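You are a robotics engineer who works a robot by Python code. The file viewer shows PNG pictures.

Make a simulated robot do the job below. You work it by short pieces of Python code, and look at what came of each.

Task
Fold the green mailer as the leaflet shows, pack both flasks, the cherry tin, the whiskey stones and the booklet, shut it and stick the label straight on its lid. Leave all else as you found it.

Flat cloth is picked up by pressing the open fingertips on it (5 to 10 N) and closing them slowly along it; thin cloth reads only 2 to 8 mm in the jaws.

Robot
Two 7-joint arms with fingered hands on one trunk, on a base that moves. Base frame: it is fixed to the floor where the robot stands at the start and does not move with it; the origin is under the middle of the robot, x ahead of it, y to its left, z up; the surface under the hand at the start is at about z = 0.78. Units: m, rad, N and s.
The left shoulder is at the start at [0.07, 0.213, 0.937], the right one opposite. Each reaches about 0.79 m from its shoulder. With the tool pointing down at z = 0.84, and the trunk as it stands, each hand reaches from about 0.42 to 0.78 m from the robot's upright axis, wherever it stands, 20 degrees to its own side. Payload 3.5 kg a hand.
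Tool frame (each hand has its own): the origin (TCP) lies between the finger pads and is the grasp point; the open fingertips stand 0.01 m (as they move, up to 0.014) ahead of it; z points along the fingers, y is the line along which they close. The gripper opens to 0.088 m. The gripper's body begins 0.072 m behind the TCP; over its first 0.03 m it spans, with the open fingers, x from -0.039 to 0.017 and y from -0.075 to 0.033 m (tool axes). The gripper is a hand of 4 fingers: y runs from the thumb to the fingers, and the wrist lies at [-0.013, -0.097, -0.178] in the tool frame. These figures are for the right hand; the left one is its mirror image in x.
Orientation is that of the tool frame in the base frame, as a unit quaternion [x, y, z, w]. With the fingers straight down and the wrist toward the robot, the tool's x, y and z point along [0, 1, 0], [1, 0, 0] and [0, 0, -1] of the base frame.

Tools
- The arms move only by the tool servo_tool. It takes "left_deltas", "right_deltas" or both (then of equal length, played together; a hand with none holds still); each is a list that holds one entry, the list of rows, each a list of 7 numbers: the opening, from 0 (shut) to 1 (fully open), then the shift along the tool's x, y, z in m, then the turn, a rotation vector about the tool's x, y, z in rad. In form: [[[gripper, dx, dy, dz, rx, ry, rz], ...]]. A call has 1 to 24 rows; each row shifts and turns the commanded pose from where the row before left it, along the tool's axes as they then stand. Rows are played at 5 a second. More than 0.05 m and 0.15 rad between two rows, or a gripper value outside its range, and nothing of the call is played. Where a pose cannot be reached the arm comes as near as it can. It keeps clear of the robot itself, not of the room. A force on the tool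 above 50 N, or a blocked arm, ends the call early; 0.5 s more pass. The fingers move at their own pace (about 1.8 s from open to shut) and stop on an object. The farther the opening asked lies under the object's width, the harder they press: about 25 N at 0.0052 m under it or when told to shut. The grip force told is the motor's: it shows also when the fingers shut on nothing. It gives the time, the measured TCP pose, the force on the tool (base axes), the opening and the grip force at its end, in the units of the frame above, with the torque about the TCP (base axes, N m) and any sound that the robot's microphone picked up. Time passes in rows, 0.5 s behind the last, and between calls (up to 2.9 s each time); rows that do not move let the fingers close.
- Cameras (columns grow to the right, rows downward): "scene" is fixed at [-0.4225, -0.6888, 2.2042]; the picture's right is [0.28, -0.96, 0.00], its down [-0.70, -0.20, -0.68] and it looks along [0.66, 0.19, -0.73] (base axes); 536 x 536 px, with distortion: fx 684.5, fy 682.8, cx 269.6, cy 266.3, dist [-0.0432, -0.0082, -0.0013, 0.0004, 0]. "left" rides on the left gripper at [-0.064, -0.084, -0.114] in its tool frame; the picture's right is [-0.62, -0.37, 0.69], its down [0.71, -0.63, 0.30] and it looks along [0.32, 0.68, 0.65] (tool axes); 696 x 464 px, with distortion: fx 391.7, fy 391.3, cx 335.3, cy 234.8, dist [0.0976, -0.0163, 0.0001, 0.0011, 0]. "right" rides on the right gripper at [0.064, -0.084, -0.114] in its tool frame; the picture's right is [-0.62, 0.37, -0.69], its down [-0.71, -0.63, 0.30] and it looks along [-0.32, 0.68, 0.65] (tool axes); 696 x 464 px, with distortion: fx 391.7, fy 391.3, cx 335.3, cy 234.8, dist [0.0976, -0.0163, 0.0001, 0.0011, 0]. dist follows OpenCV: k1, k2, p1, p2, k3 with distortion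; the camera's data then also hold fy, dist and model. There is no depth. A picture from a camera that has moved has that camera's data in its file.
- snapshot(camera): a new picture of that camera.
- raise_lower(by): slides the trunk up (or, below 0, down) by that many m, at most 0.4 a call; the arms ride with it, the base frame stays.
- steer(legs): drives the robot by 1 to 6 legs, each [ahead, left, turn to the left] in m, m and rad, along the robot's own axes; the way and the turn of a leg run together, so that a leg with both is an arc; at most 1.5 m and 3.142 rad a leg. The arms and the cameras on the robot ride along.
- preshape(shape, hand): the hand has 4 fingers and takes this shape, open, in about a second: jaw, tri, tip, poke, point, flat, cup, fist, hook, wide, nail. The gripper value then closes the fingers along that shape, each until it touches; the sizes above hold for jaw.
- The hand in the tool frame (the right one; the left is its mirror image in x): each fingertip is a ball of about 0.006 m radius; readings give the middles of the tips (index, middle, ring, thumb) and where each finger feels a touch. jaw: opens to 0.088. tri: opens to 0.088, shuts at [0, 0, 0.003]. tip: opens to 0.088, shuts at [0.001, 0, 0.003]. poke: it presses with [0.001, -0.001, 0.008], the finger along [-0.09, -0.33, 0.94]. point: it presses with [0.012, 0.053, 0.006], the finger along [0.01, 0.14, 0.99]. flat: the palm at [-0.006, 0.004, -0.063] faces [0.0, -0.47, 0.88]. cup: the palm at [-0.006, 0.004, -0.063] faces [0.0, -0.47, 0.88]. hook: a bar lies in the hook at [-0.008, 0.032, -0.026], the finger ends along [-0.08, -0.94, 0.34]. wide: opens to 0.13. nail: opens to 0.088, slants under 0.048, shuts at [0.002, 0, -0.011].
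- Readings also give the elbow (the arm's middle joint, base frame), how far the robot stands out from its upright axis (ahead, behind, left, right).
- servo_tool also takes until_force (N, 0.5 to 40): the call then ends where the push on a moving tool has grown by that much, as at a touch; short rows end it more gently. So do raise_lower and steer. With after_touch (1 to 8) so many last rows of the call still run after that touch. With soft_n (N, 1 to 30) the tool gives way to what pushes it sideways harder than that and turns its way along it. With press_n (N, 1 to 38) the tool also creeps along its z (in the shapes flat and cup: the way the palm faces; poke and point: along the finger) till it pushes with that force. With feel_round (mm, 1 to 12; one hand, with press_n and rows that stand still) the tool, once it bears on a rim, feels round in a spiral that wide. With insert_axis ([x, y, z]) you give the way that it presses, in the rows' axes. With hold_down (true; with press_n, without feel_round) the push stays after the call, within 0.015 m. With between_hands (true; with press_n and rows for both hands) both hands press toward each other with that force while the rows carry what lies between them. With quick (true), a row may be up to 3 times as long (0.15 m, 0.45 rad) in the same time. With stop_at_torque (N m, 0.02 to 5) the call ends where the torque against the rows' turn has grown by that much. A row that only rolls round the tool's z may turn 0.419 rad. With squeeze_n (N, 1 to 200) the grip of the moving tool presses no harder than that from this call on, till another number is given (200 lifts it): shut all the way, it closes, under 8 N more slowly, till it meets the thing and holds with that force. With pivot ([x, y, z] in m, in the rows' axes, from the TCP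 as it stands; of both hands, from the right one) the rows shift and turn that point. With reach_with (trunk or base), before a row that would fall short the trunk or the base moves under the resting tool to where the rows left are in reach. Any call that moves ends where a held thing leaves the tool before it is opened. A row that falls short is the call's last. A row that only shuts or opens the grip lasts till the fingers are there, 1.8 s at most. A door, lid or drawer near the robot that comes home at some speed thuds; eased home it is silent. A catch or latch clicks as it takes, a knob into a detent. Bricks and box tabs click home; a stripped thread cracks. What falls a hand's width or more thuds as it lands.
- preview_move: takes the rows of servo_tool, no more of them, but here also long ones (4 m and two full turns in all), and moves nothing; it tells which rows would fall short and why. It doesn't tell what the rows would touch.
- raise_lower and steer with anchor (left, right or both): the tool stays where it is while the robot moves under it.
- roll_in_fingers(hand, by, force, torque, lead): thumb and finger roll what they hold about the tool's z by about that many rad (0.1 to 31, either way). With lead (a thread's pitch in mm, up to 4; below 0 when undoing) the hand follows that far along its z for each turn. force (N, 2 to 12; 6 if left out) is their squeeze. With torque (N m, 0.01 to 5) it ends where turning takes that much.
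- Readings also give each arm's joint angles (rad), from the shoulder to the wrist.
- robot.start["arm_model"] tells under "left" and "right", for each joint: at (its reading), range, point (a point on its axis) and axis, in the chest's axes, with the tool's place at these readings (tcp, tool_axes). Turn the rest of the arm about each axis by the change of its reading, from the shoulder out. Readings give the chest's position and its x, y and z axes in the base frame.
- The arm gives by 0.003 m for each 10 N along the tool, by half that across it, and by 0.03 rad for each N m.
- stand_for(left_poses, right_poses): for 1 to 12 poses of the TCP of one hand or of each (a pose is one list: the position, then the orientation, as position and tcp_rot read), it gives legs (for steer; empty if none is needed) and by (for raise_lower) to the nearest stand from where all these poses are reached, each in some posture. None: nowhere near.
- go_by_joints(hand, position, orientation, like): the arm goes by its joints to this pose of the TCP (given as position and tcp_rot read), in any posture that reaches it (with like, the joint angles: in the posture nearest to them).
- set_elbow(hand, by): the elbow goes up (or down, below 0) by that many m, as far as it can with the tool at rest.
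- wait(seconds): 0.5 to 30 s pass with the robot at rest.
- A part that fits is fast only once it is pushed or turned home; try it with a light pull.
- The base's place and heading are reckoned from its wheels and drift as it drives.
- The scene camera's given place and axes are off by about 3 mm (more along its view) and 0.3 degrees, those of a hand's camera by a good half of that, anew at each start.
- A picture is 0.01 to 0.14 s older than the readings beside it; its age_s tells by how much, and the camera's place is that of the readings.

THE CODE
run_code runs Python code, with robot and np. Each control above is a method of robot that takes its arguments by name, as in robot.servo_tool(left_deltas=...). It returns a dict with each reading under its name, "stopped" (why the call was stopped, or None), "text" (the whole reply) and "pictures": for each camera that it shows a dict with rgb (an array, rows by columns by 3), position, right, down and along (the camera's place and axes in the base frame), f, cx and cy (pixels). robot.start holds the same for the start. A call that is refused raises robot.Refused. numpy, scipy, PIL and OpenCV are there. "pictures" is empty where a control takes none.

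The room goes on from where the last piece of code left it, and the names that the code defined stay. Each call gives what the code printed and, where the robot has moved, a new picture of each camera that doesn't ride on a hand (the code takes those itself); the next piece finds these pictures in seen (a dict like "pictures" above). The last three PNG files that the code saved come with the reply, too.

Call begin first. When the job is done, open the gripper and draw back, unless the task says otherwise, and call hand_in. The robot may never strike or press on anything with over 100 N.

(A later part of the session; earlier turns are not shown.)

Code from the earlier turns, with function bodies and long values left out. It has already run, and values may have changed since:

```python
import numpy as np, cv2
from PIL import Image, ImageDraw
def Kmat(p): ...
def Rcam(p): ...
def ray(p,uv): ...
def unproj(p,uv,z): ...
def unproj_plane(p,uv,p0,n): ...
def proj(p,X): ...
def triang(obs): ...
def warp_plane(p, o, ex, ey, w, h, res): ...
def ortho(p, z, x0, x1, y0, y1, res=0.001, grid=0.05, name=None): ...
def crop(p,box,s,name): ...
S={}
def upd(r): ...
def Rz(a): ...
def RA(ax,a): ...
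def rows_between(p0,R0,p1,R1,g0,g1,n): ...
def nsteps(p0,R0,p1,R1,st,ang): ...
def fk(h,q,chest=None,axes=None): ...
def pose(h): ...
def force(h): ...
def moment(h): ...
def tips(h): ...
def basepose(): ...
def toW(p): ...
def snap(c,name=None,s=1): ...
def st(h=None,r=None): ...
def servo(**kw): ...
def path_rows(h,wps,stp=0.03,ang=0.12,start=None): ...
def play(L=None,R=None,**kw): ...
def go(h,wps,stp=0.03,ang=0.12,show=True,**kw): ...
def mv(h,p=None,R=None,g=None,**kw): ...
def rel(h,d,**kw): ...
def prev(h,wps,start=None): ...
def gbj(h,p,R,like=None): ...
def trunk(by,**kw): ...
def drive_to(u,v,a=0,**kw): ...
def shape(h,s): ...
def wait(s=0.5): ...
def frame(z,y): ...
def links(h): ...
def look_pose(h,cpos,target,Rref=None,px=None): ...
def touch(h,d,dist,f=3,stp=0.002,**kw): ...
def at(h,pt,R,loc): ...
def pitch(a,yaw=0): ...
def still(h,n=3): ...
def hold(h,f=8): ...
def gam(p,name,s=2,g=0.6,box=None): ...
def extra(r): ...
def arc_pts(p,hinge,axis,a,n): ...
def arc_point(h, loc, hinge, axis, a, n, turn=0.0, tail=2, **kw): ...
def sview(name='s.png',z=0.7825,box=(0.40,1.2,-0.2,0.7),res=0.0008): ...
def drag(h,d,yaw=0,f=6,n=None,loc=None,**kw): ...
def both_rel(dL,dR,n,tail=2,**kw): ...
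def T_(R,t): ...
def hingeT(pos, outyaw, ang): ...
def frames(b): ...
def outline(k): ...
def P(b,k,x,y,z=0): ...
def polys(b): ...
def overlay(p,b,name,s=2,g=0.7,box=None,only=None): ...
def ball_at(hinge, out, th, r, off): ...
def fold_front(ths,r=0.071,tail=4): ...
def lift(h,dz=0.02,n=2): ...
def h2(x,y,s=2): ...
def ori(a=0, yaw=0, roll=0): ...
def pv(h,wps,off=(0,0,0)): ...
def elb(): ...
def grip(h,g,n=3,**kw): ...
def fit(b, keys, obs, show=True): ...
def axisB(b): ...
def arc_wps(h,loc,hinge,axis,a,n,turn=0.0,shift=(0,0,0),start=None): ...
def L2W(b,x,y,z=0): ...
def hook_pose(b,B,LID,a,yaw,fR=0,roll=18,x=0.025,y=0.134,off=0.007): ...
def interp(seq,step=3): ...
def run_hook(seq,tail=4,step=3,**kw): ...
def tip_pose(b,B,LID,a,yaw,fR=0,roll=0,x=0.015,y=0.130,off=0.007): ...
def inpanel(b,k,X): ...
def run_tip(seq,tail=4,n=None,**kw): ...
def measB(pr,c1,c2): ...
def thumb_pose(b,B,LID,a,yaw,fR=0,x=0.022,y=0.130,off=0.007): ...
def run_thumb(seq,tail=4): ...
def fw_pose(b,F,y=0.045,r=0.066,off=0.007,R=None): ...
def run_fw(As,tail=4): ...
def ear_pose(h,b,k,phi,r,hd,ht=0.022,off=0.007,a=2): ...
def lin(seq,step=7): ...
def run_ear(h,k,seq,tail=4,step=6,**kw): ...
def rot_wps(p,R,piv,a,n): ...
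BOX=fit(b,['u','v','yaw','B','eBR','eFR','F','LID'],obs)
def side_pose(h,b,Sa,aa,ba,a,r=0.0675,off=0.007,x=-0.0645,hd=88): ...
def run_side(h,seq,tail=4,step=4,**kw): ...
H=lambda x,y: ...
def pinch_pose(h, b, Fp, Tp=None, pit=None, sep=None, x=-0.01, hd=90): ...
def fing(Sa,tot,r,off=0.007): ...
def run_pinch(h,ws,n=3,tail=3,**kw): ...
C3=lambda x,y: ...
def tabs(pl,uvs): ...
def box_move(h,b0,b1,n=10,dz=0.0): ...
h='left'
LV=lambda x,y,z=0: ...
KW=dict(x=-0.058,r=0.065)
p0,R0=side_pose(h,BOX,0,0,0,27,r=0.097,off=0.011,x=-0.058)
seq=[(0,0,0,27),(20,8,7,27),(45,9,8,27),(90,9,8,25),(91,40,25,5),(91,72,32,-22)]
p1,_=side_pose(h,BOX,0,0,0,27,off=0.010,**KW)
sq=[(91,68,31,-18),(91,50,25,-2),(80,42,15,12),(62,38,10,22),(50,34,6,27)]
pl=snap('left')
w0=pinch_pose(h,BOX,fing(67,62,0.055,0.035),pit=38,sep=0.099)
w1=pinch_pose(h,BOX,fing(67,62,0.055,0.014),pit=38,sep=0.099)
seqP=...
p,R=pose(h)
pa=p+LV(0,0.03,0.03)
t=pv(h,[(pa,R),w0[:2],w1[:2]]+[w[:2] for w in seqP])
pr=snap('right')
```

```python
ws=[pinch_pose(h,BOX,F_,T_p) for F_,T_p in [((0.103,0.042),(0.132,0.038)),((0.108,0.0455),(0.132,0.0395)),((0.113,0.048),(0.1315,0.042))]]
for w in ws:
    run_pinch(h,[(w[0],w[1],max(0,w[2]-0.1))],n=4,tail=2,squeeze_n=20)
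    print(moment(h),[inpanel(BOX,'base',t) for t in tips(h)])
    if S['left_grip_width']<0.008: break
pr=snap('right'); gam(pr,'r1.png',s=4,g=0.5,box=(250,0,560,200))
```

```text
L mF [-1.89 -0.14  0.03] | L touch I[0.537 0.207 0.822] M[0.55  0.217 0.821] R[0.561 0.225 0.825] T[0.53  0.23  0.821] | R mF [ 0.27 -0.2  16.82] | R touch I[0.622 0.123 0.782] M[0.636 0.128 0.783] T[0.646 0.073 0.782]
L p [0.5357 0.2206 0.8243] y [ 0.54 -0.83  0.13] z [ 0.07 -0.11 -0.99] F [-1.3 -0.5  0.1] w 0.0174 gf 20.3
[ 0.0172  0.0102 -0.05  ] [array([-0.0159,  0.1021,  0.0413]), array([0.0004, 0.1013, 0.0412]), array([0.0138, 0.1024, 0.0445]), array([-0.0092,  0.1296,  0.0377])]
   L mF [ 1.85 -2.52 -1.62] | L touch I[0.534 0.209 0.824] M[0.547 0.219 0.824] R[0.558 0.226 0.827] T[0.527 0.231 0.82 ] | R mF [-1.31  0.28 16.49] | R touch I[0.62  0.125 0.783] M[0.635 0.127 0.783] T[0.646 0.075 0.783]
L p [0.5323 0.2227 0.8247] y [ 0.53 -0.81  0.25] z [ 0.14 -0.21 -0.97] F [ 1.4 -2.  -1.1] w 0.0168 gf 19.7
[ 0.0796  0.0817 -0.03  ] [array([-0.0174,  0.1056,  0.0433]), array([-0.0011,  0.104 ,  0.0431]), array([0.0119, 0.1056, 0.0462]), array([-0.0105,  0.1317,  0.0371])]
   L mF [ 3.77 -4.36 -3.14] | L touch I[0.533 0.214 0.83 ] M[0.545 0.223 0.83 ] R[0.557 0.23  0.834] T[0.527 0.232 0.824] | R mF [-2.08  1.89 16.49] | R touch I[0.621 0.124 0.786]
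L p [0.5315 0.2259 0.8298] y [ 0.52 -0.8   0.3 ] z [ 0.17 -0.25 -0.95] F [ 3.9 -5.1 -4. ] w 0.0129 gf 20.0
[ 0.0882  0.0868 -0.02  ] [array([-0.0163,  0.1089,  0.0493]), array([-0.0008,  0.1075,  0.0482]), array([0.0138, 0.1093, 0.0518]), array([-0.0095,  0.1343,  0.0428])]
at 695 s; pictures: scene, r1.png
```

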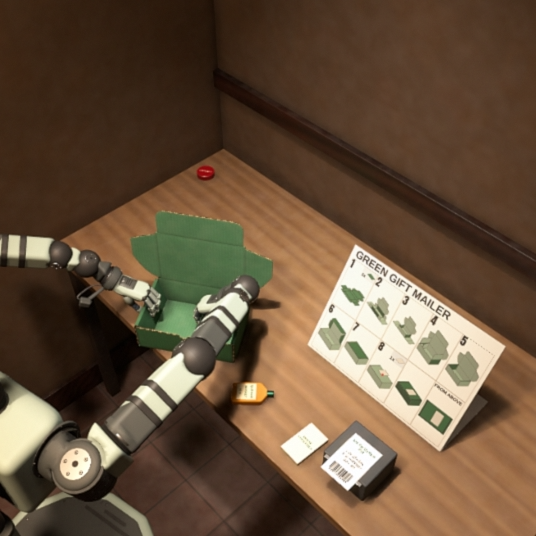

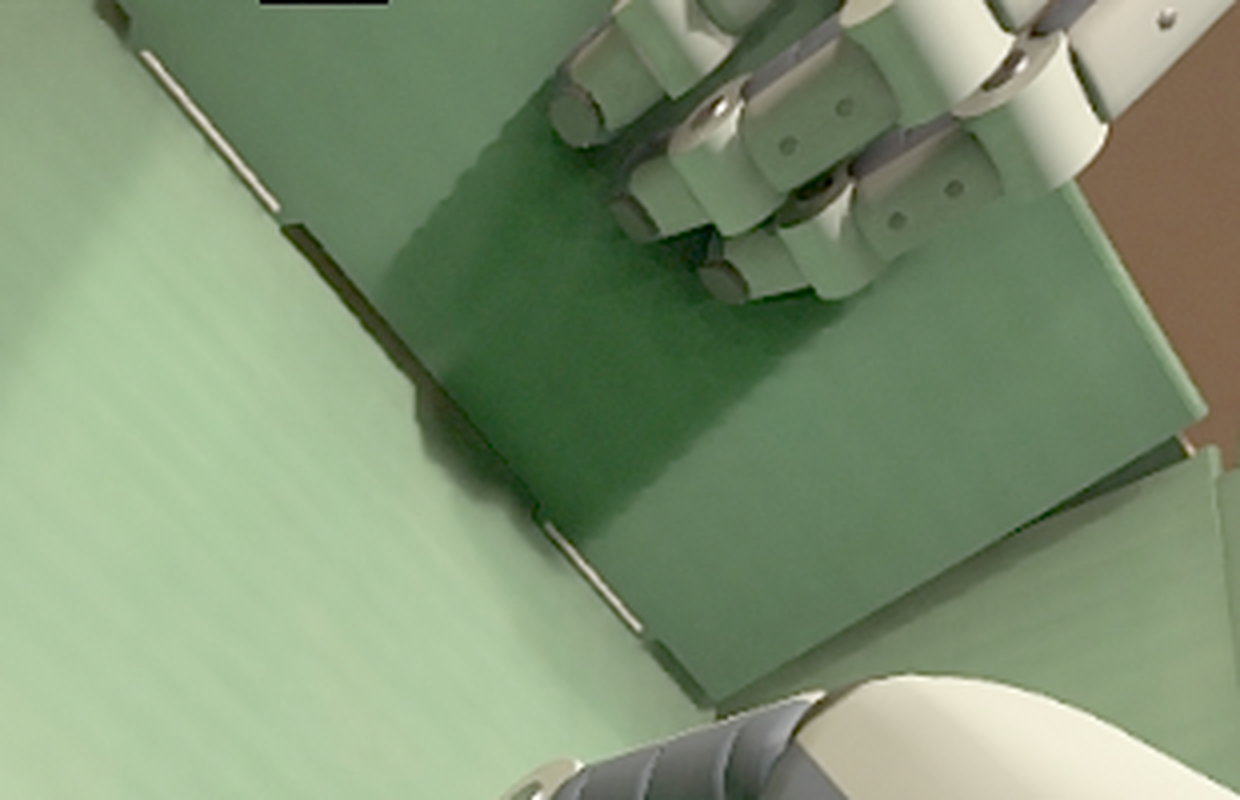

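```python
ax=Rz(BOX['yaw']).apply([-1,0,0])
for i in range(2):
    p,R=pose(h); th=tips(h)[3]
    wps=[(th+RA(ax,1.5*(k+1)).apply(p-th)+LV(0,0.0,0.0),RA(ax,1.5*(k+1))*R,0.0,1) for k in range(3)]
    r=play(L=path_rows(h,wps)+still(h,2),squeeze_n=26); st(h); print(moment(h),[inpanel(BOX,'base',t) for t in tips(h)])
    if S['left_grip_width']<0.009: break
pr=snap('right'); gam(pr,'r1.png',s=4,g=0.5,box=(250,0,560,200))
```

```text
L mF [ 2.26 -2.21 -3.27] | L touch I[0.527 0.216 0.83 ] M[0.542 0.226 0.831] R[0.554 0.234 0.835] T[0.526 0.231 0.824] | R mF [-0.99  0.25 17.36] | R touch I[0.62  0.126 0.785] T[0.646 0.073 0.784]
L p [0.5301 0.2266 0.8297] y [ 0.51 -0.77  0.37] z [ 0.21 -0.31 -0.93] F [ 2.6 -1.8 -3.2] w 0.0095 gf 24.8
[ 0.1211  0.1294 -0.04  ] [array([-0.0182,  0.1142,  0.0483]), array([-0.0013,  0.1145,  0.0491]), array([0.0129, 0.1144, 0.053 ]), array([-0.0109,  0.1322,  0.0418])]
   L mF [ 3.86 -2.77 -4.28] | L touch I[0.526 0.219 0.831] M[0.54  0.229 0.832] R[0.553 0.237 0.835] T[0.528 0.232 0.824] | R mF [-3.21  0.64 15.31] | R touch I[0.618 0.126 0.785] T[0.645 0.075 0.785]
L p [0.5303 0.2274 0.8299] y [ 0.5  -0.75  0.44] z [ 0.24 -0.36 -0.9 ] F [ 5.3 -3.9 -3.6] w 0.0094 gf 24.4
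[0.3299 0.2872 0.05  ] [array([-0.0171,  0.1161,  0.0503]), array([-0.0009,  0.117 ,  0.0496]), array([0.0133, 0.116 , 0.0541]), array([-0.0095,  0.1328,  0.0415])]
at 698 s; pictures: scene, r1.png
```

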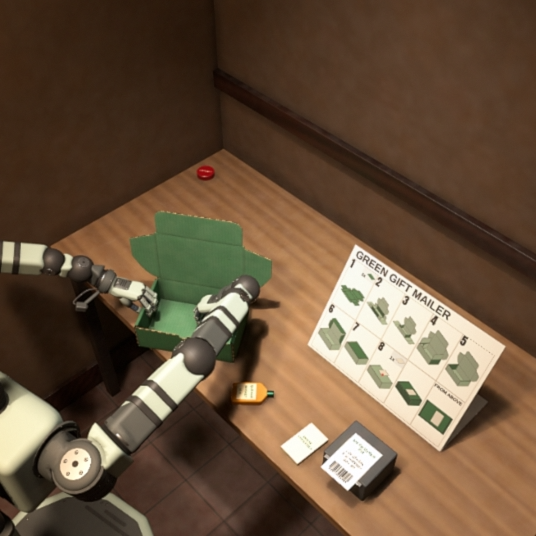

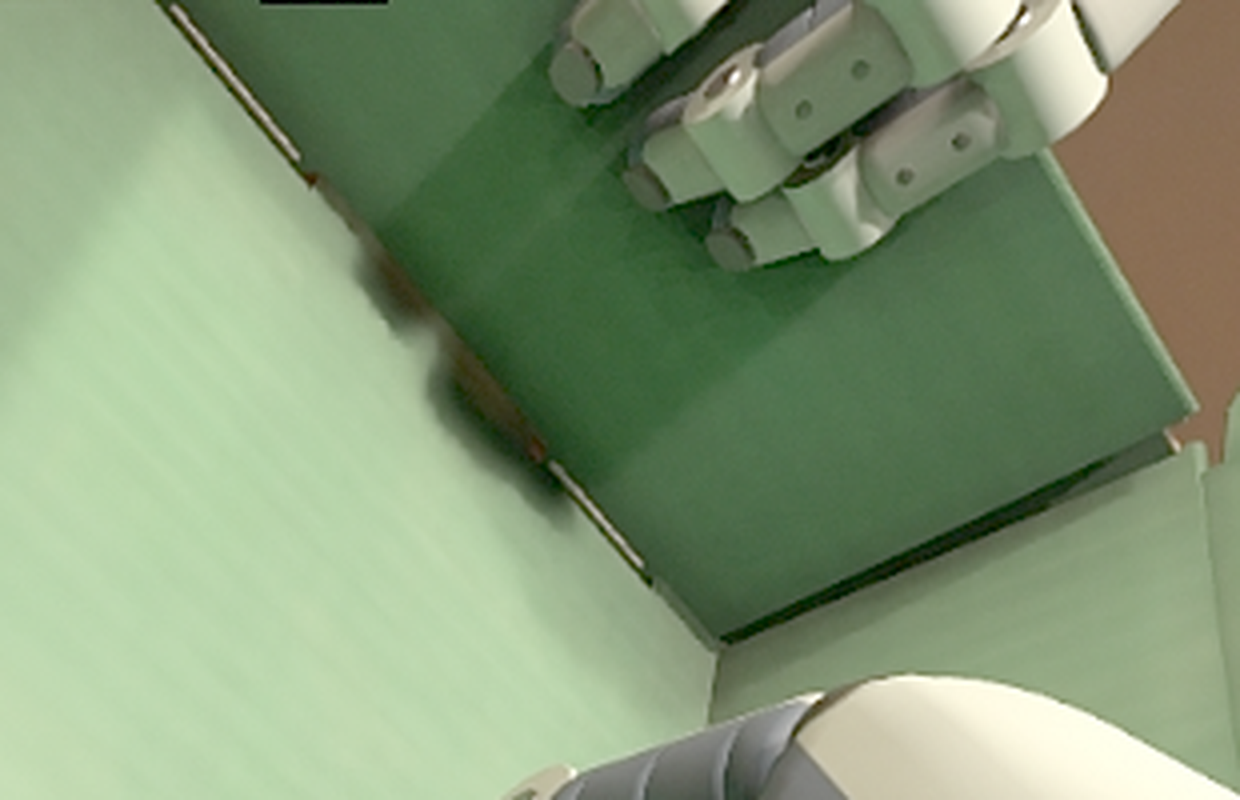

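```python
w=pinch_pose(h,BOX,(0.115,0.0405),(0.1305,0.0405))
run_pinch(h,[(w[0],w[1],0.0)],n=10,tail=2,squeeze_n=22)
print(moment(h),[inpanel(BOX,'base',t) for t in tips(h)])
pr=snap('right'); gam(pr,'r0.png',s=3,g=0.5,box=(250,0,560,200))
r=grip(h,0.16,n=3)
r=grip(h,0.35,n=3)
pr=snap('right'); gam(pr,'r1.png',s=3,g=0.5,box=(250,0,560,200))
```

```text
L mF [-0.22  0.6  -0.17] | L touch I[0.53  0.223 0.828] M[0.538 0.226 0.828] T[0.527 0.232 0.828] | R mF [-0.51 -0.24 16.18] | R touch I[0.622 0.124 0.785] M[0.635 0.128 0.785] T[0.648 0.073 0.784] | heard: click, click, click, click
L p [0.5302 0.225  0.8301] y [ 0.54 -0.84  0.02] z [ 0.01 -0.02 -1.  ] F [-2.7 -1.2 -0.5] w 0.0059 gf 22.2
[-0.0411  0.0106 -0.05  ] [array([-0.0125,  0.1169,  0.0455]), array([-0.0033,  0.1163,  0.0465]), array([0.0117, 0.1148, 0.0503]), array([-0.0108,  0.1328,  0.0456])]
   L mF [-0.33  0.27 -1.51] | R mF [ 0.99 -0.07 15.65] | R touch I[0.62  0.124 0.782] M[0.634 0.127 0.782] T[0.645 0.072 0.783] | heard: click, click, click, click
L p [0.5305 0.2256 0.8319] y [ 0.55 -0.84  0.02] z [ 0.02 -0.02 -1.  ] F [-0.3  0.7  0.6] w 0.0141 gf 0.1
   L mF [ 0.35 -0.    0.05] | R mF [ 0.95  0.11 15.97] | R touch I[0.62  0.124 0.783] M[0.634 0.127 0.782] T[0.646 0.072 0.782]
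L p [0.5306 0.2257 0.8319] y [ 0.55 -0.84  0.02] z [ 0.02 -0.02 -1.  ] F [0.8 0.5 0.1] w 0.0305 gf 0.0
at 705 s; pictures: scene, r0.png, r1.png
```

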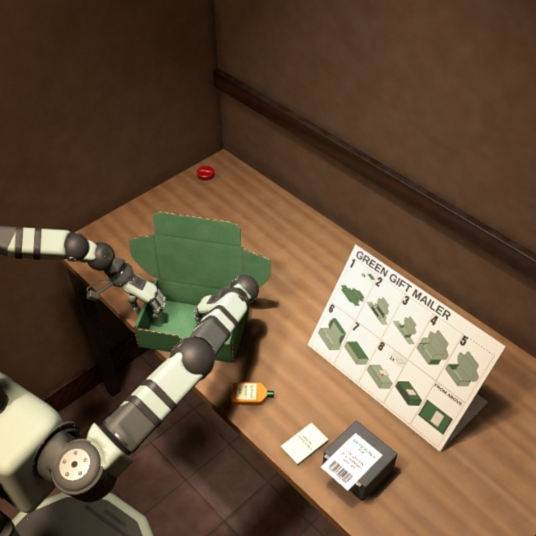

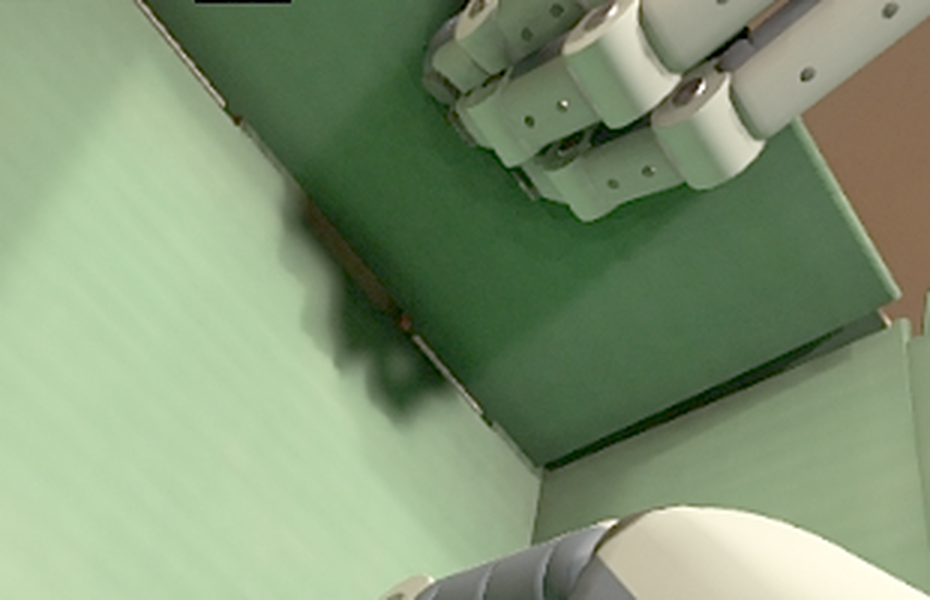

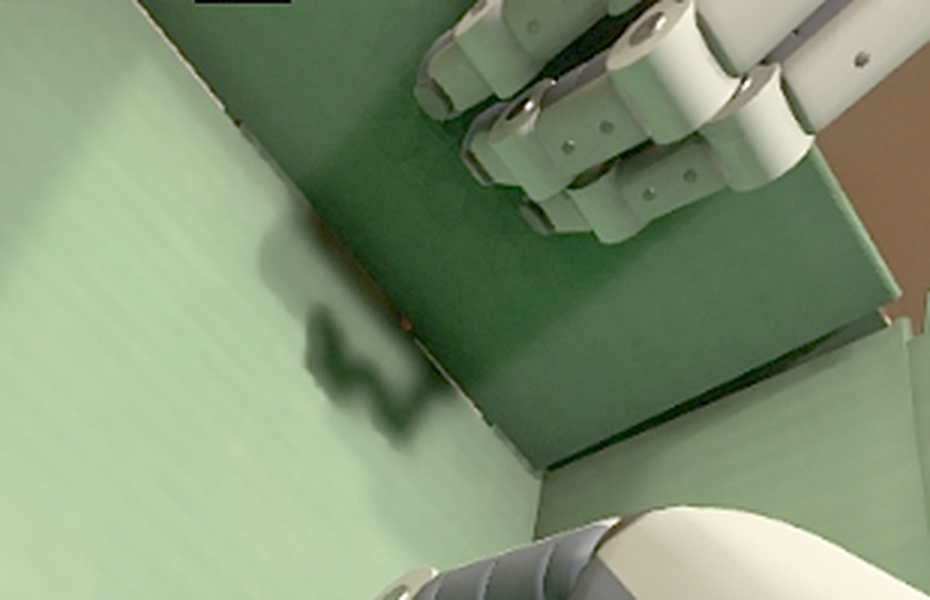

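```python
BOX.update(SL=90,aL=90,bL=90,eFL=90,eBL=90)
lift('right',0.02)
pr=snap('right'); pl=snap('left')
overlay(pr,BOX,'r0.png',s=1.5); gam(pl,'l0.png',s=1.5)
p,R=pose('right')
wr=[(p+LV(-0.01,0,0.11),R),(p+LV(-0.14,-0.06,0.16),ori(0,90)),(np.array([0.55,-0.12,0.98]),ori(0,50))]
t=pv('right',wr); print(t); assert t.startswith('every')
go('right',wr); elb()
pl=snap('left'); gam(pl,'l1.png',s=1.5)
```

```text
R p [0.6388 0.1002 0.8055] y [-0.37  0.93 -0.  ] z [ 0.01  0.   -1.  ] F [ 0.6  0.2 -0.1] w 0.039 gf 0.0
every row is in reach
R p [ 0.551  -0.1205  0.9791] y [ 0.64  0.77 -0.  ] z [-0.01  0.   -1.  ] F [ 0.3 -0.1  0.3] w 0.0391 gf 0.1
elbows [0.26  0.462 1.116] [ 0.252 -0.331  1.184]
at 711 s; pictures: scene, r0.png, l0.png, l1.png
```

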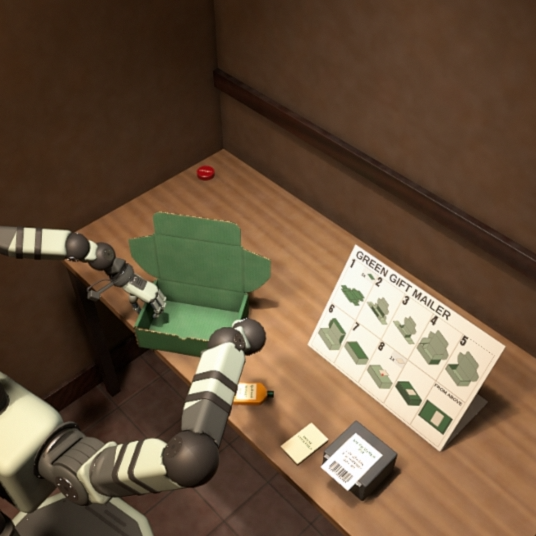

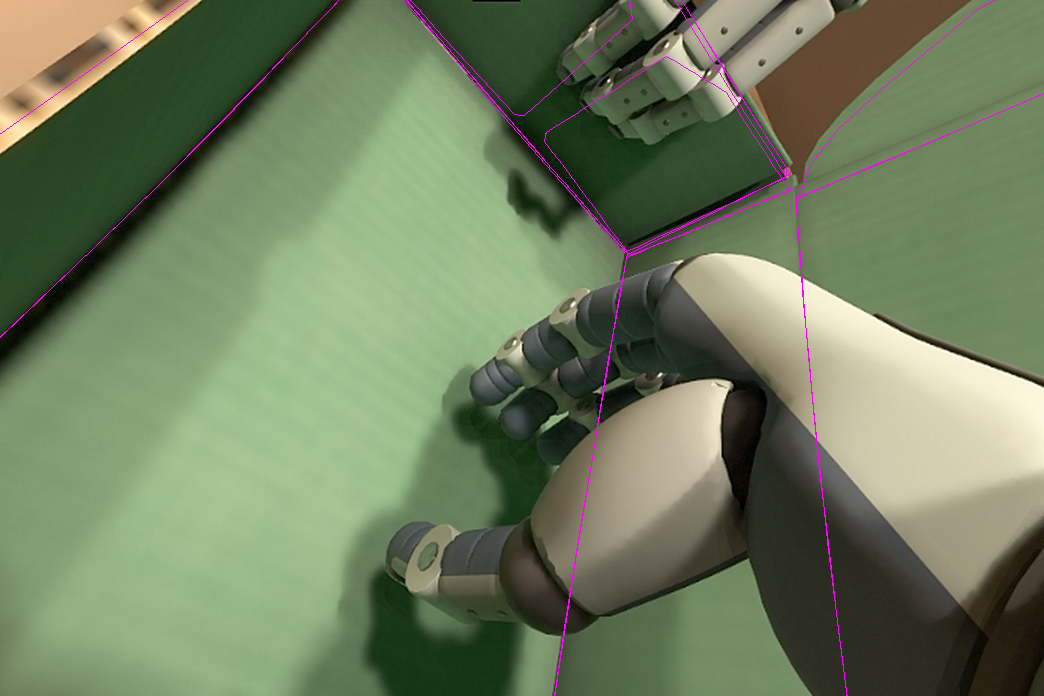

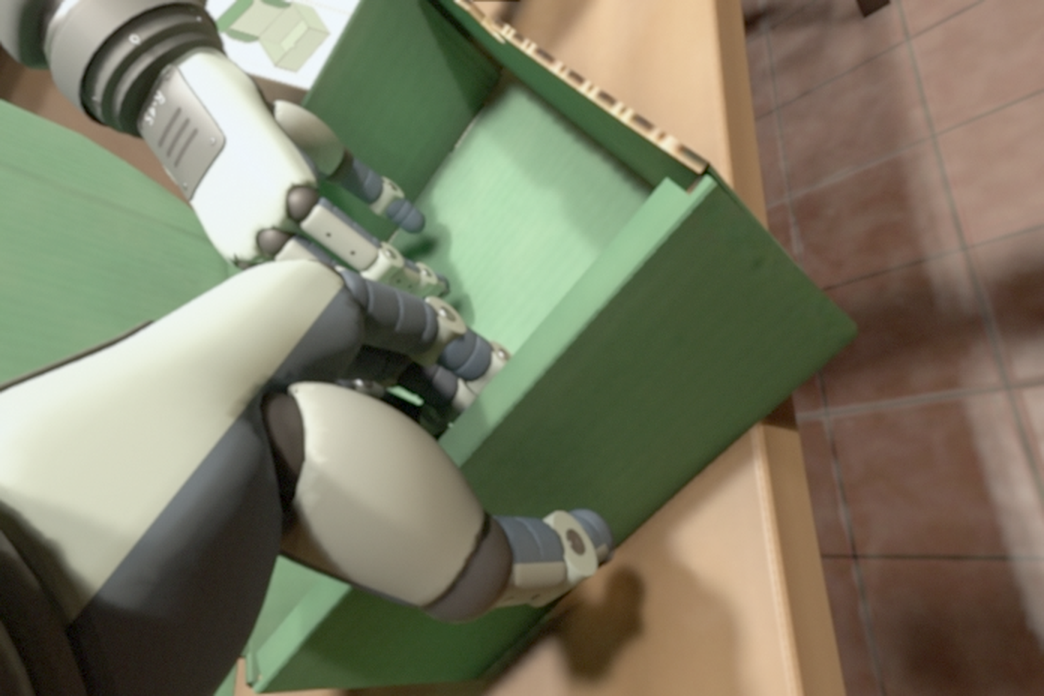

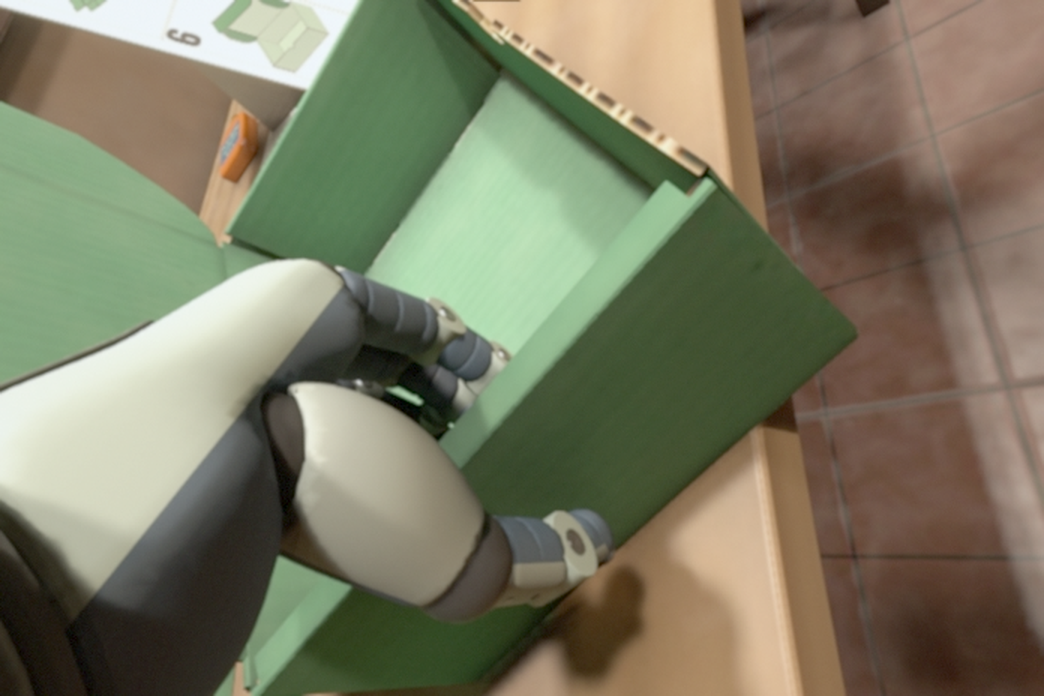

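```python
h='left'
mv(h,L2W(BOX,-0.005,0.1245,0.055),ori(0,-90+BOX['yaw']))
T3=dict(BOX,u=0.69,v=0.33,yaw=70); Tm=dict(BOX,u=0.66,v=0.16,yaw=45)
ws=box_move(h,BOX,Tm,n=4); print(pv(h,ws+box_move(h,BOX,T3,n=1)))
grip(h,0.0,n=3,squeeze_n=11)
rel(h,[0,0,0.003])
go(h,[w+(None,1) for w in box_move(h,BOX,Tm,n=8)]); elb()
go(h,[w+(None,1) for w in box_move(h,Tm,T3,n=16)]); rel(h,[0,0,-0.003]); elb()
BOX.update(T3)
grip(h,0.35,n=2)
pl=snap('left'); overlay(pl,BOX,'l1.png',s=1.5)
```

```text
L p [0.5337 0.2285 0.8373] y [ 0.55 -0.83  0.  ] z [ 0.01  0.   -1.  ] F [-0.1  1.4  0.3] w 0.0305 gf 0.0
every row is in reach
   L mF [ 0.01 -0.01  0.16] | L touch I[0.531 0.224 0.835] M[0.544 0.231 0.834] T[0.529 0.234 0.835] | R mF [0.12 0.14 0.05]
L p [0.5338 0.2288 0.837 ] y [ 0.55 -0.83  0.  ] z [ 0.01  0.   -1.  ] F [-1.   0.3  0.6] w 0.0064 gf 11.1
   L touch I[0.531 0.223 0.838] M[0.543 0.23  0.838] R[0.554 0.237 0.841] T[0.53  0.234 0.839]
L p [0.5332 0.2279 0.841 ] y [ 0.55 -0.83  0.  ] z [ 0.01  0.   -1.  ] F [-0.4 -0.   0.4] w 0.0061 gf 10.5
   L touch I[0.567 0.238 0.84 ] M[0.577 0.249 0.84 ] R[0.586 0.258 0.843] T[0.563 0.249 0.841]
L p [0.5678 0.2443 0.8429] y [ 0.7  -0.71 -0.  ] z [ 0.    0.01 -1.  ] F [-0.9 -1.8 -1.2] w 0.0063 gf 10.9
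elbows [0.265 0.447 1.125] [ 0.25  -0.333  1.18 ]
   L touch I[0.57  0.362 0.837] M[0.574 0.375 0.837] R[0.578 0.388 0.841] T[0.562 0.369 0.837]
L p [0.569  0.3683 0.8401] y [ 0.94 -0.34 -0.  ] z [-0.  0. -1.] F [-0.4 -0.1  0.7] w 0.0052 gf 10.8
   L touch I[0.569 0.361 0.836] M[0.573 0.376 0.835] R[0.578 0.388 0.84 ] T[0.561 0.37  0.835]
L p [0.5681 0.3684 0.8386] y [ 0.94 -0.34 -0.  ] z [-0.  0. -1.] F [ 0.5 -0.8 -0.3] w 0.0055 gf 11.1
elbows [0.227 0.495 1.119] [ 0.25  -0.334  1.184]
   L mF [-0.11  0.1  -0.23] | R mF [ 0.03 -0.13 -0.08]
L p [0.5681 0.3684 0.8388] y [ 0.94 -0.34 -0.  ] z [ 0.  0. -1.] F [-0.1 -0.4  0.3] w 0.0306 gf 0.2
at 722 s; pictures: scene, l1.png
```

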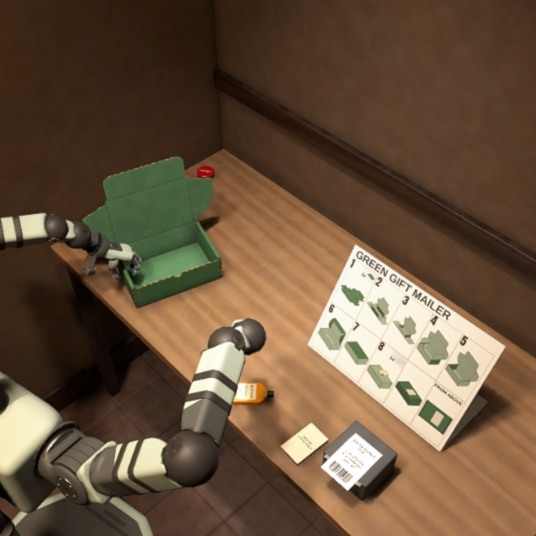

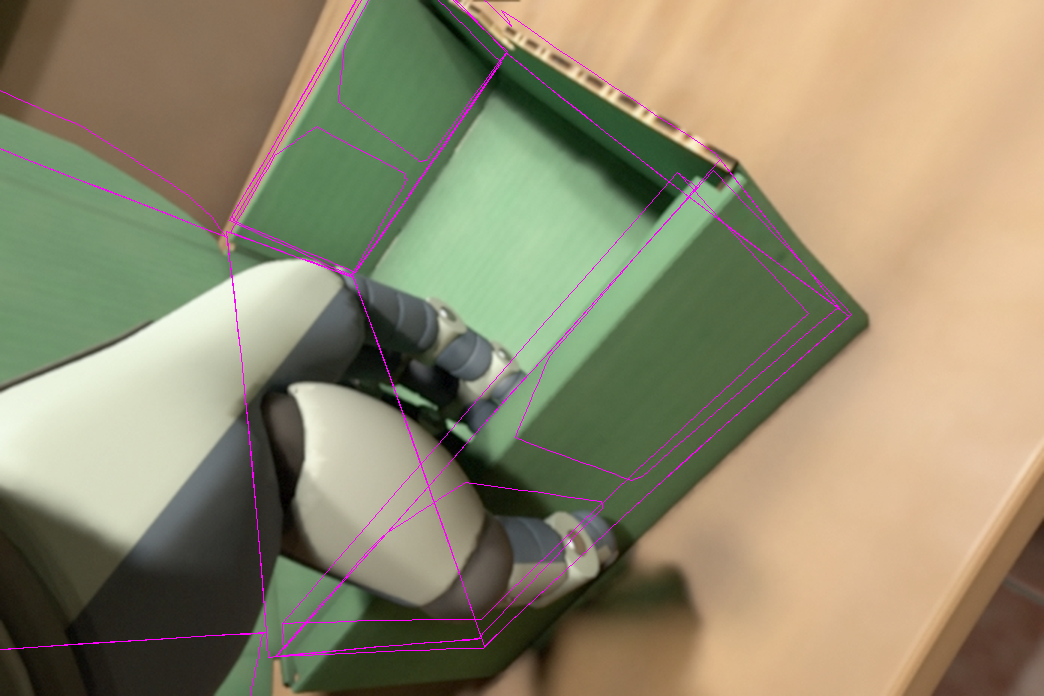

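```python
p,R=pose(h)
wl=[(p+LV(-0.005,0,0.055),R),(p+LV(-0.10,0.0,0.11),R),(np.array([0.56,0.18,0.98]),ori(0,-25))]
t=pv(h,wl); print(t); assert t.startswith('every')
go(h,wl); elb()
drive_to(0.05,0.03,-35); st(); elb()
drive_to(0.22,0.04,-35); st(); elb(); print(S['stands out'],links('left')[0],links('right')[0])
pl=snap('left'); gam(pl,'l1.png',s=1.5)
```

```text
every row is in reach
L p [0.5624 0.1777 0.9777] y [ 0.91 -0.42  0.  ] z [ 0.  0. -1.] F [ 0.3  0.2 -0.4] w 0.0299 gf 0.0
elbows [0.25  0.38  1.201] [ 0.248 -0.328  1.182]
base [  0.0513   0.033  -35.9058]
L p [ 0.4931 -0.2948  0.977 ] y [ 0.29 -0.96 -0.01] z [-0.    0.01 -1.  ] F [-0.3  0.1 -0.1] w 0.0299 gf 0.1
R p [ 0.263  -0.4849  0.9809] y [ 1.    0.03 -0.  ] z [-0.    0.01 -1.  ] F [0.2 0.8 0.4] w 0.0391 gf 0.1
elbows [0.433 0.075 1.2  ] [-0.096 -0.401  1.183]
base [  0.2142   0.0355 -35.5047]
L p [ 0.6637 -0.2854  0.9762] y [ 0.3  -0.95 -0.  ] z [ 0.  0. -1.] F [-0.4 -0.3  0.7] w 0.0299 gf 0.0
R p [ 0.4358 -0.475   0.9798] y [ 1.    0.04 -0.  ] z [-0.    0.01 -1.  ] F [-0.3 -0.4 -0.2] w 0.0391 gf 0.1
elbows [0.601 0.085 1.198] [ 0.074 -0.398  1.182]
[0.607, 0.265, 0.332, 0.515] [0.3579 0.1134 0.9989] [ 0.1891 -0.1234  0.9985]
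at 730 s; pictures: scene, l1.png
```

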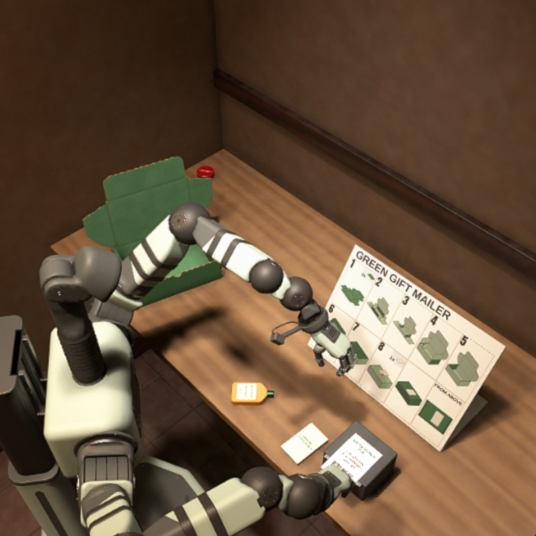

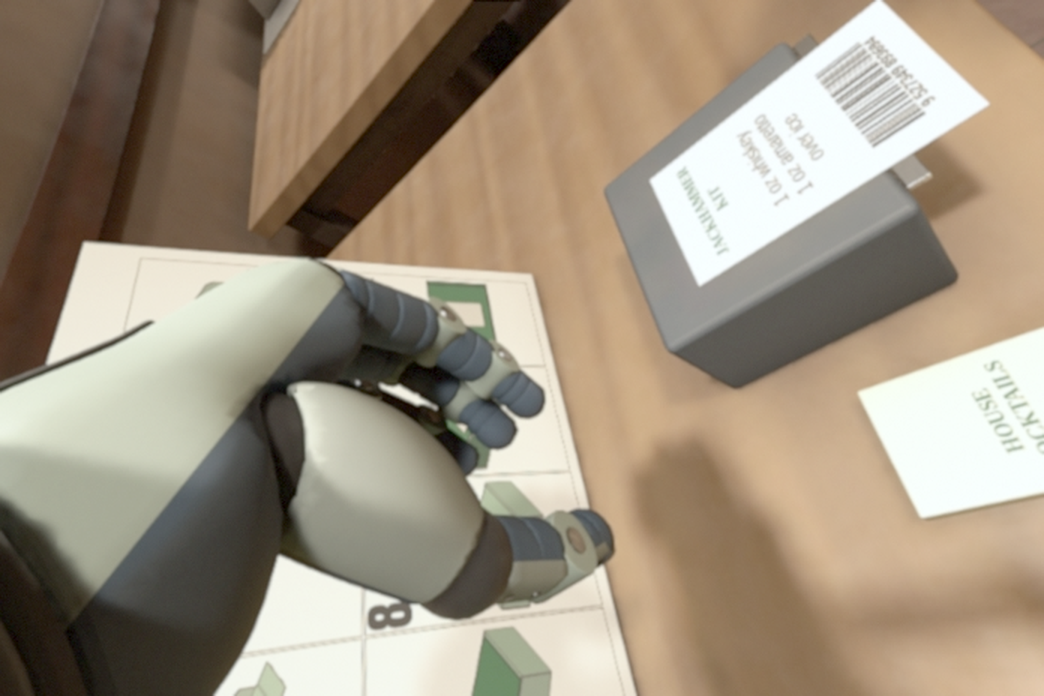

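```python
PL_DISP=pl
pk,Rk=look_pose(h,[0.90,0.07,0.99],[1.05,-0.14,0.79],ori(15,-35))
print(pk,Rk.as_matrix().T,pk+Rk.apply([0.013,-0.097,-0.178]))
wl=[(np.array([0.70,-0.02,0.98]),ori(5,-45)),(pk,Rk)]
t=pv(h,wl); print(t)
```

```text
[1.0029 0.0342 0.8792] [[ 0.7186  0.683  -0.131 ]
 [ 0.6953 -0.7092  0.1167]
 [-0.0132 -0.175  -0.9845]] [0.9471 0.143  1.0414]
every row is in reach
at 730 s; pictures: scene
```

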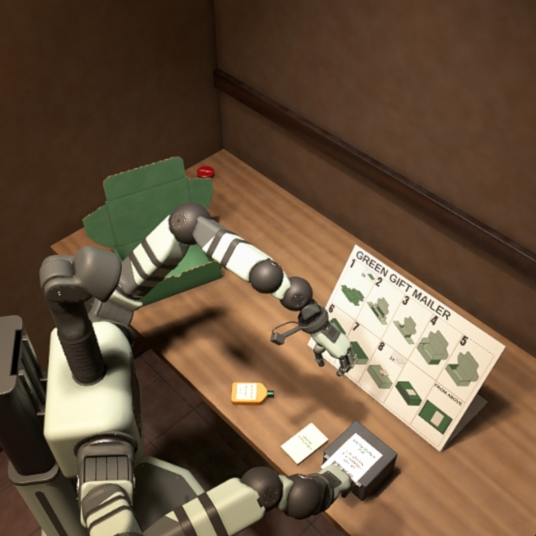

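```python
go(h,[wl[0]+(1.0,)]); elb()
go(h,[(np.array([0.88,0.04,0.93]),Rk)]); elb()
pl0=snap('left'); gam(pl0,'l0.png',s=1.5,g=0.8)
go(h,[wl[1]]); elb()
pl=snap('left'); gam(pl,'l1.png',s=1.5,g=0.8)
```

```text
L p [ 0.6974 -0.02    0.9809] y [ 0.7  -0.71  0.09] z [ 0.06 -0.06 -1.  ] F [0.1 0.1 0.5] w 0.0805 gf 0.2
elbows [0.593 0.324 1.16 ] [ 0.074 -0.397  1.185]
L p [0.883  0.0418 0.9305] y [ 0.7  -0.71  0.11] z [-0.02 -0.17 -0.98] F [ 0.  -0.4 -0.2] w 0.0805 gf 0.0
elbows [0.623 0.334 1.099] [ 0.076 -0.399  1.183]
L p [1.0004 0.0335 0.8791] y [ 0.69 -0.71  0.12] z [-0.01 -0.17 -0.99] F [-0.   1.6  0.1] w 0.0805 gf 0.0
elbows [0.671 0.236 1.086] [ 0.075 -0.397  1.183]
at 739 s; pictures: scene, l0.png, l1.png
```

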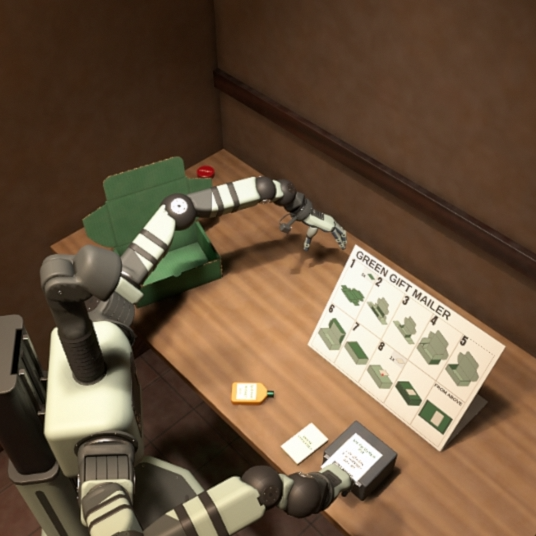

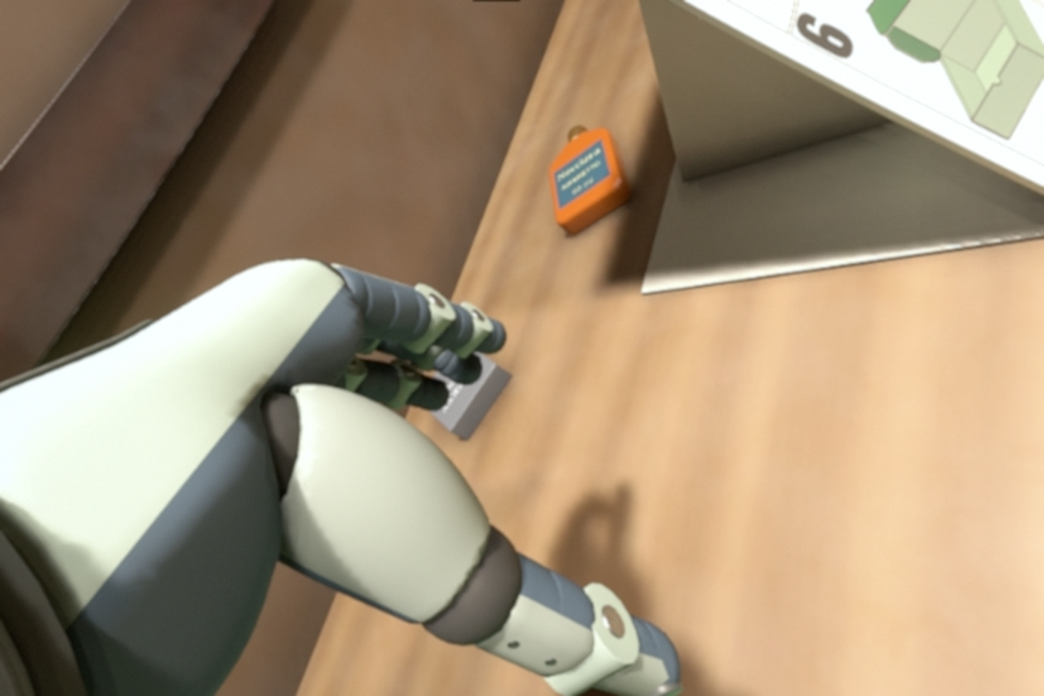

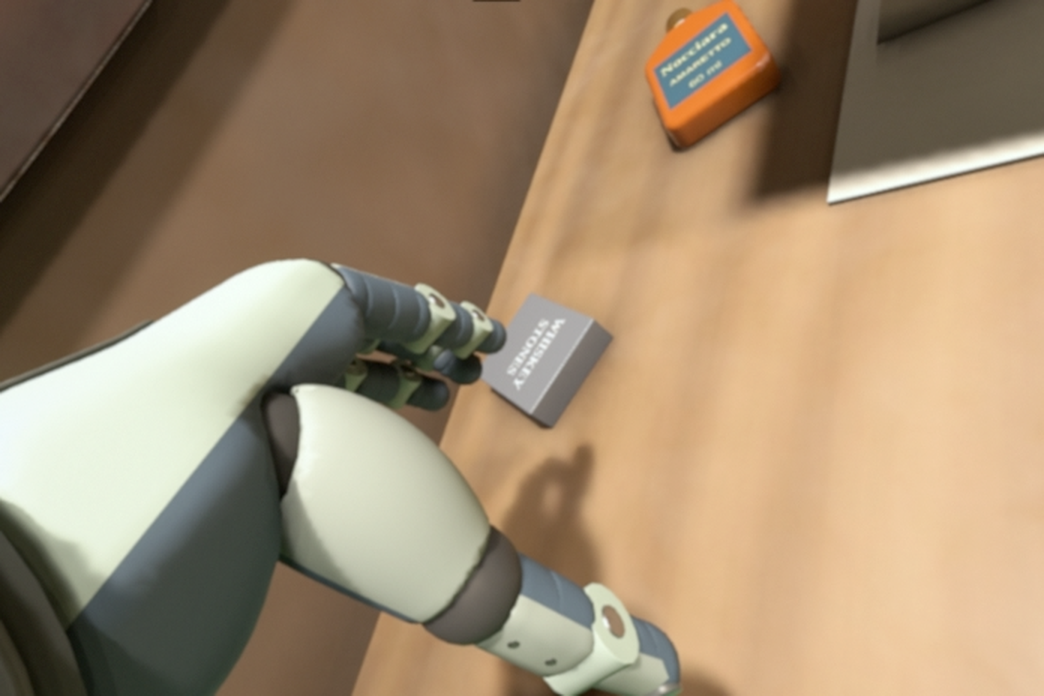

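```python
for nm,a,b in [('st bottom R',(511,376),(613,338)),('st bottom L',(465,440),(549,428)),('plate corner',(643,292),(829,203)),('strut',(684,180),(878,44)),('cap',(577,133),(679,19))]:
    print(nm,triang([(pl0,H(*a)),(pl,H(*b))]),unproj(pl,H(*b),0.781))
for z in (0.80,0.803,0.806): print(z,[unproj(pl,H(*q),z)[:2] for q in [(532,293),(595,318),(530,412)]])
print('label',[triang([(pl0,H(*a)),(pl,H(*b))]) for a,b in [((553,178),(653,69)),((561,207),(670,108)),((610,172),(752,51)),((601,140),(728,13))]])
ortho(pl,0.803,0.92,1.2,-0.32,0.04,res=0.0004,name='o.png')
```

```text
st bottom R (array([ 1.0569, -0.0583,  0.7876]), [array([0., 0.]), array([-0., -0.])]) [ 1.0621 -0.0625  0.781 ]
st bottom L (array([ 1.0814, -0.011 ,  0.7879]), [array([-0. , -0.1]), array([0. , 0.1])]) [ 1.0878 -0.0139  0.781 ]
plate corner (array([ 0.9706, -0.1143,  0.7832]), [array([0., 0.]), array([-0. , -0.1])]) [ 0.9713 -0.1162  0.781 ]
strut (array([ 0.9594, -0.1962,  0.7844]), [array([0.2, 0.3]), array([-0.3, -0.4])]) [ 0.9602 -0.2001  0.781 ]
cap (array([ 1.0602, -0.2707,  0.7961]), [array([-0.2, -0.2]), array([0.3, 0.3])]) [ 1.0734 -0.298   0.781 ]
0.8 [array([ 1.1085, -0.0853]), array([ 1.0602, -0.0627]), array([ 1.0847, -0.0142])]
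0.803 [array([ 1.1052, -0.0829]), array([ 1.0576, -0.0606]), array([ 1.0817, -0.0129])]
0.806 [array([ 1.1018, -0.0804]), array([ 1.055 , -0.0585]), array([ 1.0787, -0.0115])]
label [(array([ 1.057 , -0.2144,  0.8087]), [array([-0.8, -0.8]), array([1.1, 1.1])]), (array([ 1.0471, -0.1903,  0.7999]), [array([-0.2, -0.2]), array([0.2, 0.3])]), (array([ 1.0076, -0.2066,  0.8009]), [array([0.5, 0.6]), array([-0.6, -0.8])]), (array([ 1.0233, -0.2403,  0.8037]), [array([0. , 0.1]), array([-0.1, -0.1])])]
at 739 s; pictures: o.png
```

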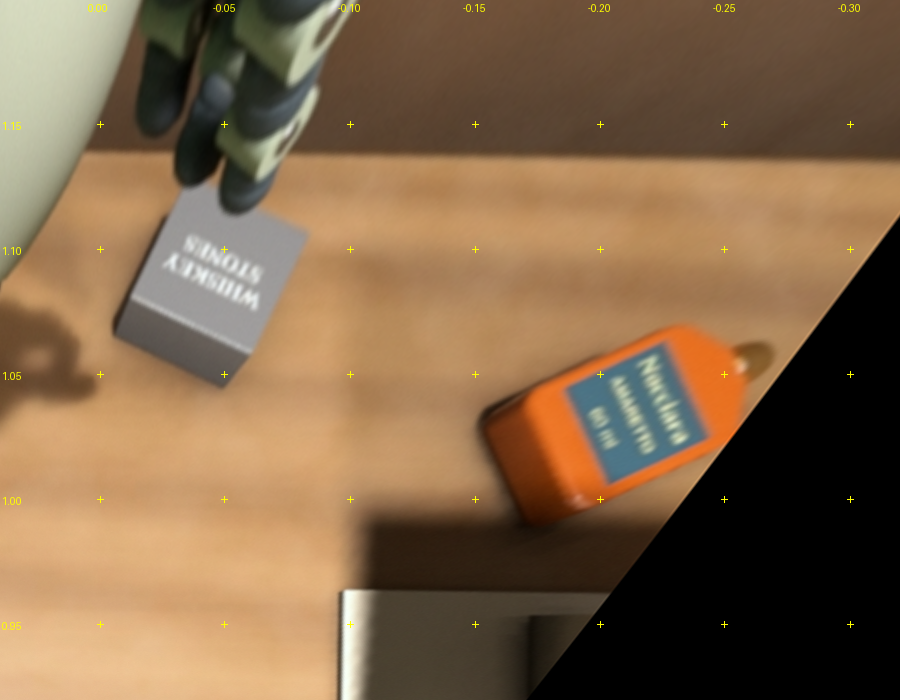

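```python
ps=snap('scene'); I=crop(ps,(0,230,260,536),4,'s.png'); D=ImageDraw.Draw(I)
b=basepose(); c=np.array([b[0],b[1],0])
for x0,y0,col in[(0.1,0.13,'red')]:
    for z in (0.78,1.1):
        pts=[c+Rz(b[2]).apply([sx*x0,sy*y0,z]) for sx,sy in[(1,1),(1,-1),(-1,-1),(-1,1),(1,1)]]
        uv=(proj(ps,np.array(pts))-[0,230])*4; D.line([tuple(q) for q in uv],fill=col if z>1 else 'cyan')
I.save('s.png')
ST=np.array([1.099,-0.050]); Rs=ori(6,-25.5); pst=np.array([ST[0],ST[1],0.7945])
for off in (0,0.04,0.06,0.08): print(off,pv(h,[(pst+[-0.02,0.01,0.05],Rs),(pst,Rs)],(off,0,0))[:120])
print(robot.start['arm_model']['left'])
```

```text
0 left hand would fall short: row 1, 2 (row 1: the arm is stretched; short by 0.014 m and 0.052 rad; no clear posture reac
0.04 every row is in reach
0.06 every row is in reach
0.08 every row is in reach
{'at': [2.96462, 0.49148, 0.48817, 1.75842, 0.80704, -0.51819, -0.46112], 'range': [[-1.15192, 2.96706], [-0.40143, 2.56563], [-2.56563, 2.56563], [0.03491, 2.51327], [-1.46608, 1.46608], [-2.00713, 2.00713], [-3.00197, 3.00197]], 'point': [[0.0679, 0.1452, 0.0003], [0.0679, 0.2127, 0.0004], [0.0815, 0.2545, 0.0772], [0.1394, 0.34, 0.2584], [0.3401, 0.2416, 0.2615], [0.4036, 0.2576, 0.2309], [0.4369, 0.2576, 0.1871]], 'axis': [[0.0, -1.0, -0.0002], [-0.9848, 0.0, 0.1739], [-0.1533, -0.4718, -0.8682], [0.3893, 0.7787, -0.4919], [0.3201, 0.3864, 0.865], [0.3546, -0.8956, 0.2688], [-0.6046, -0.0002, 0.7965]], 'slides': [False, False, False, False, False, False, False], 'tcp': [0.5011, 0.2451, 0.0534], 'tool_axes': [[-0.0001, 1.0, 0.0002], [1.0, 0.0001, 0.0035], [0.0035, 0.0002, -1.0]]}
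at 744 s; pictures: scene, s.png
```

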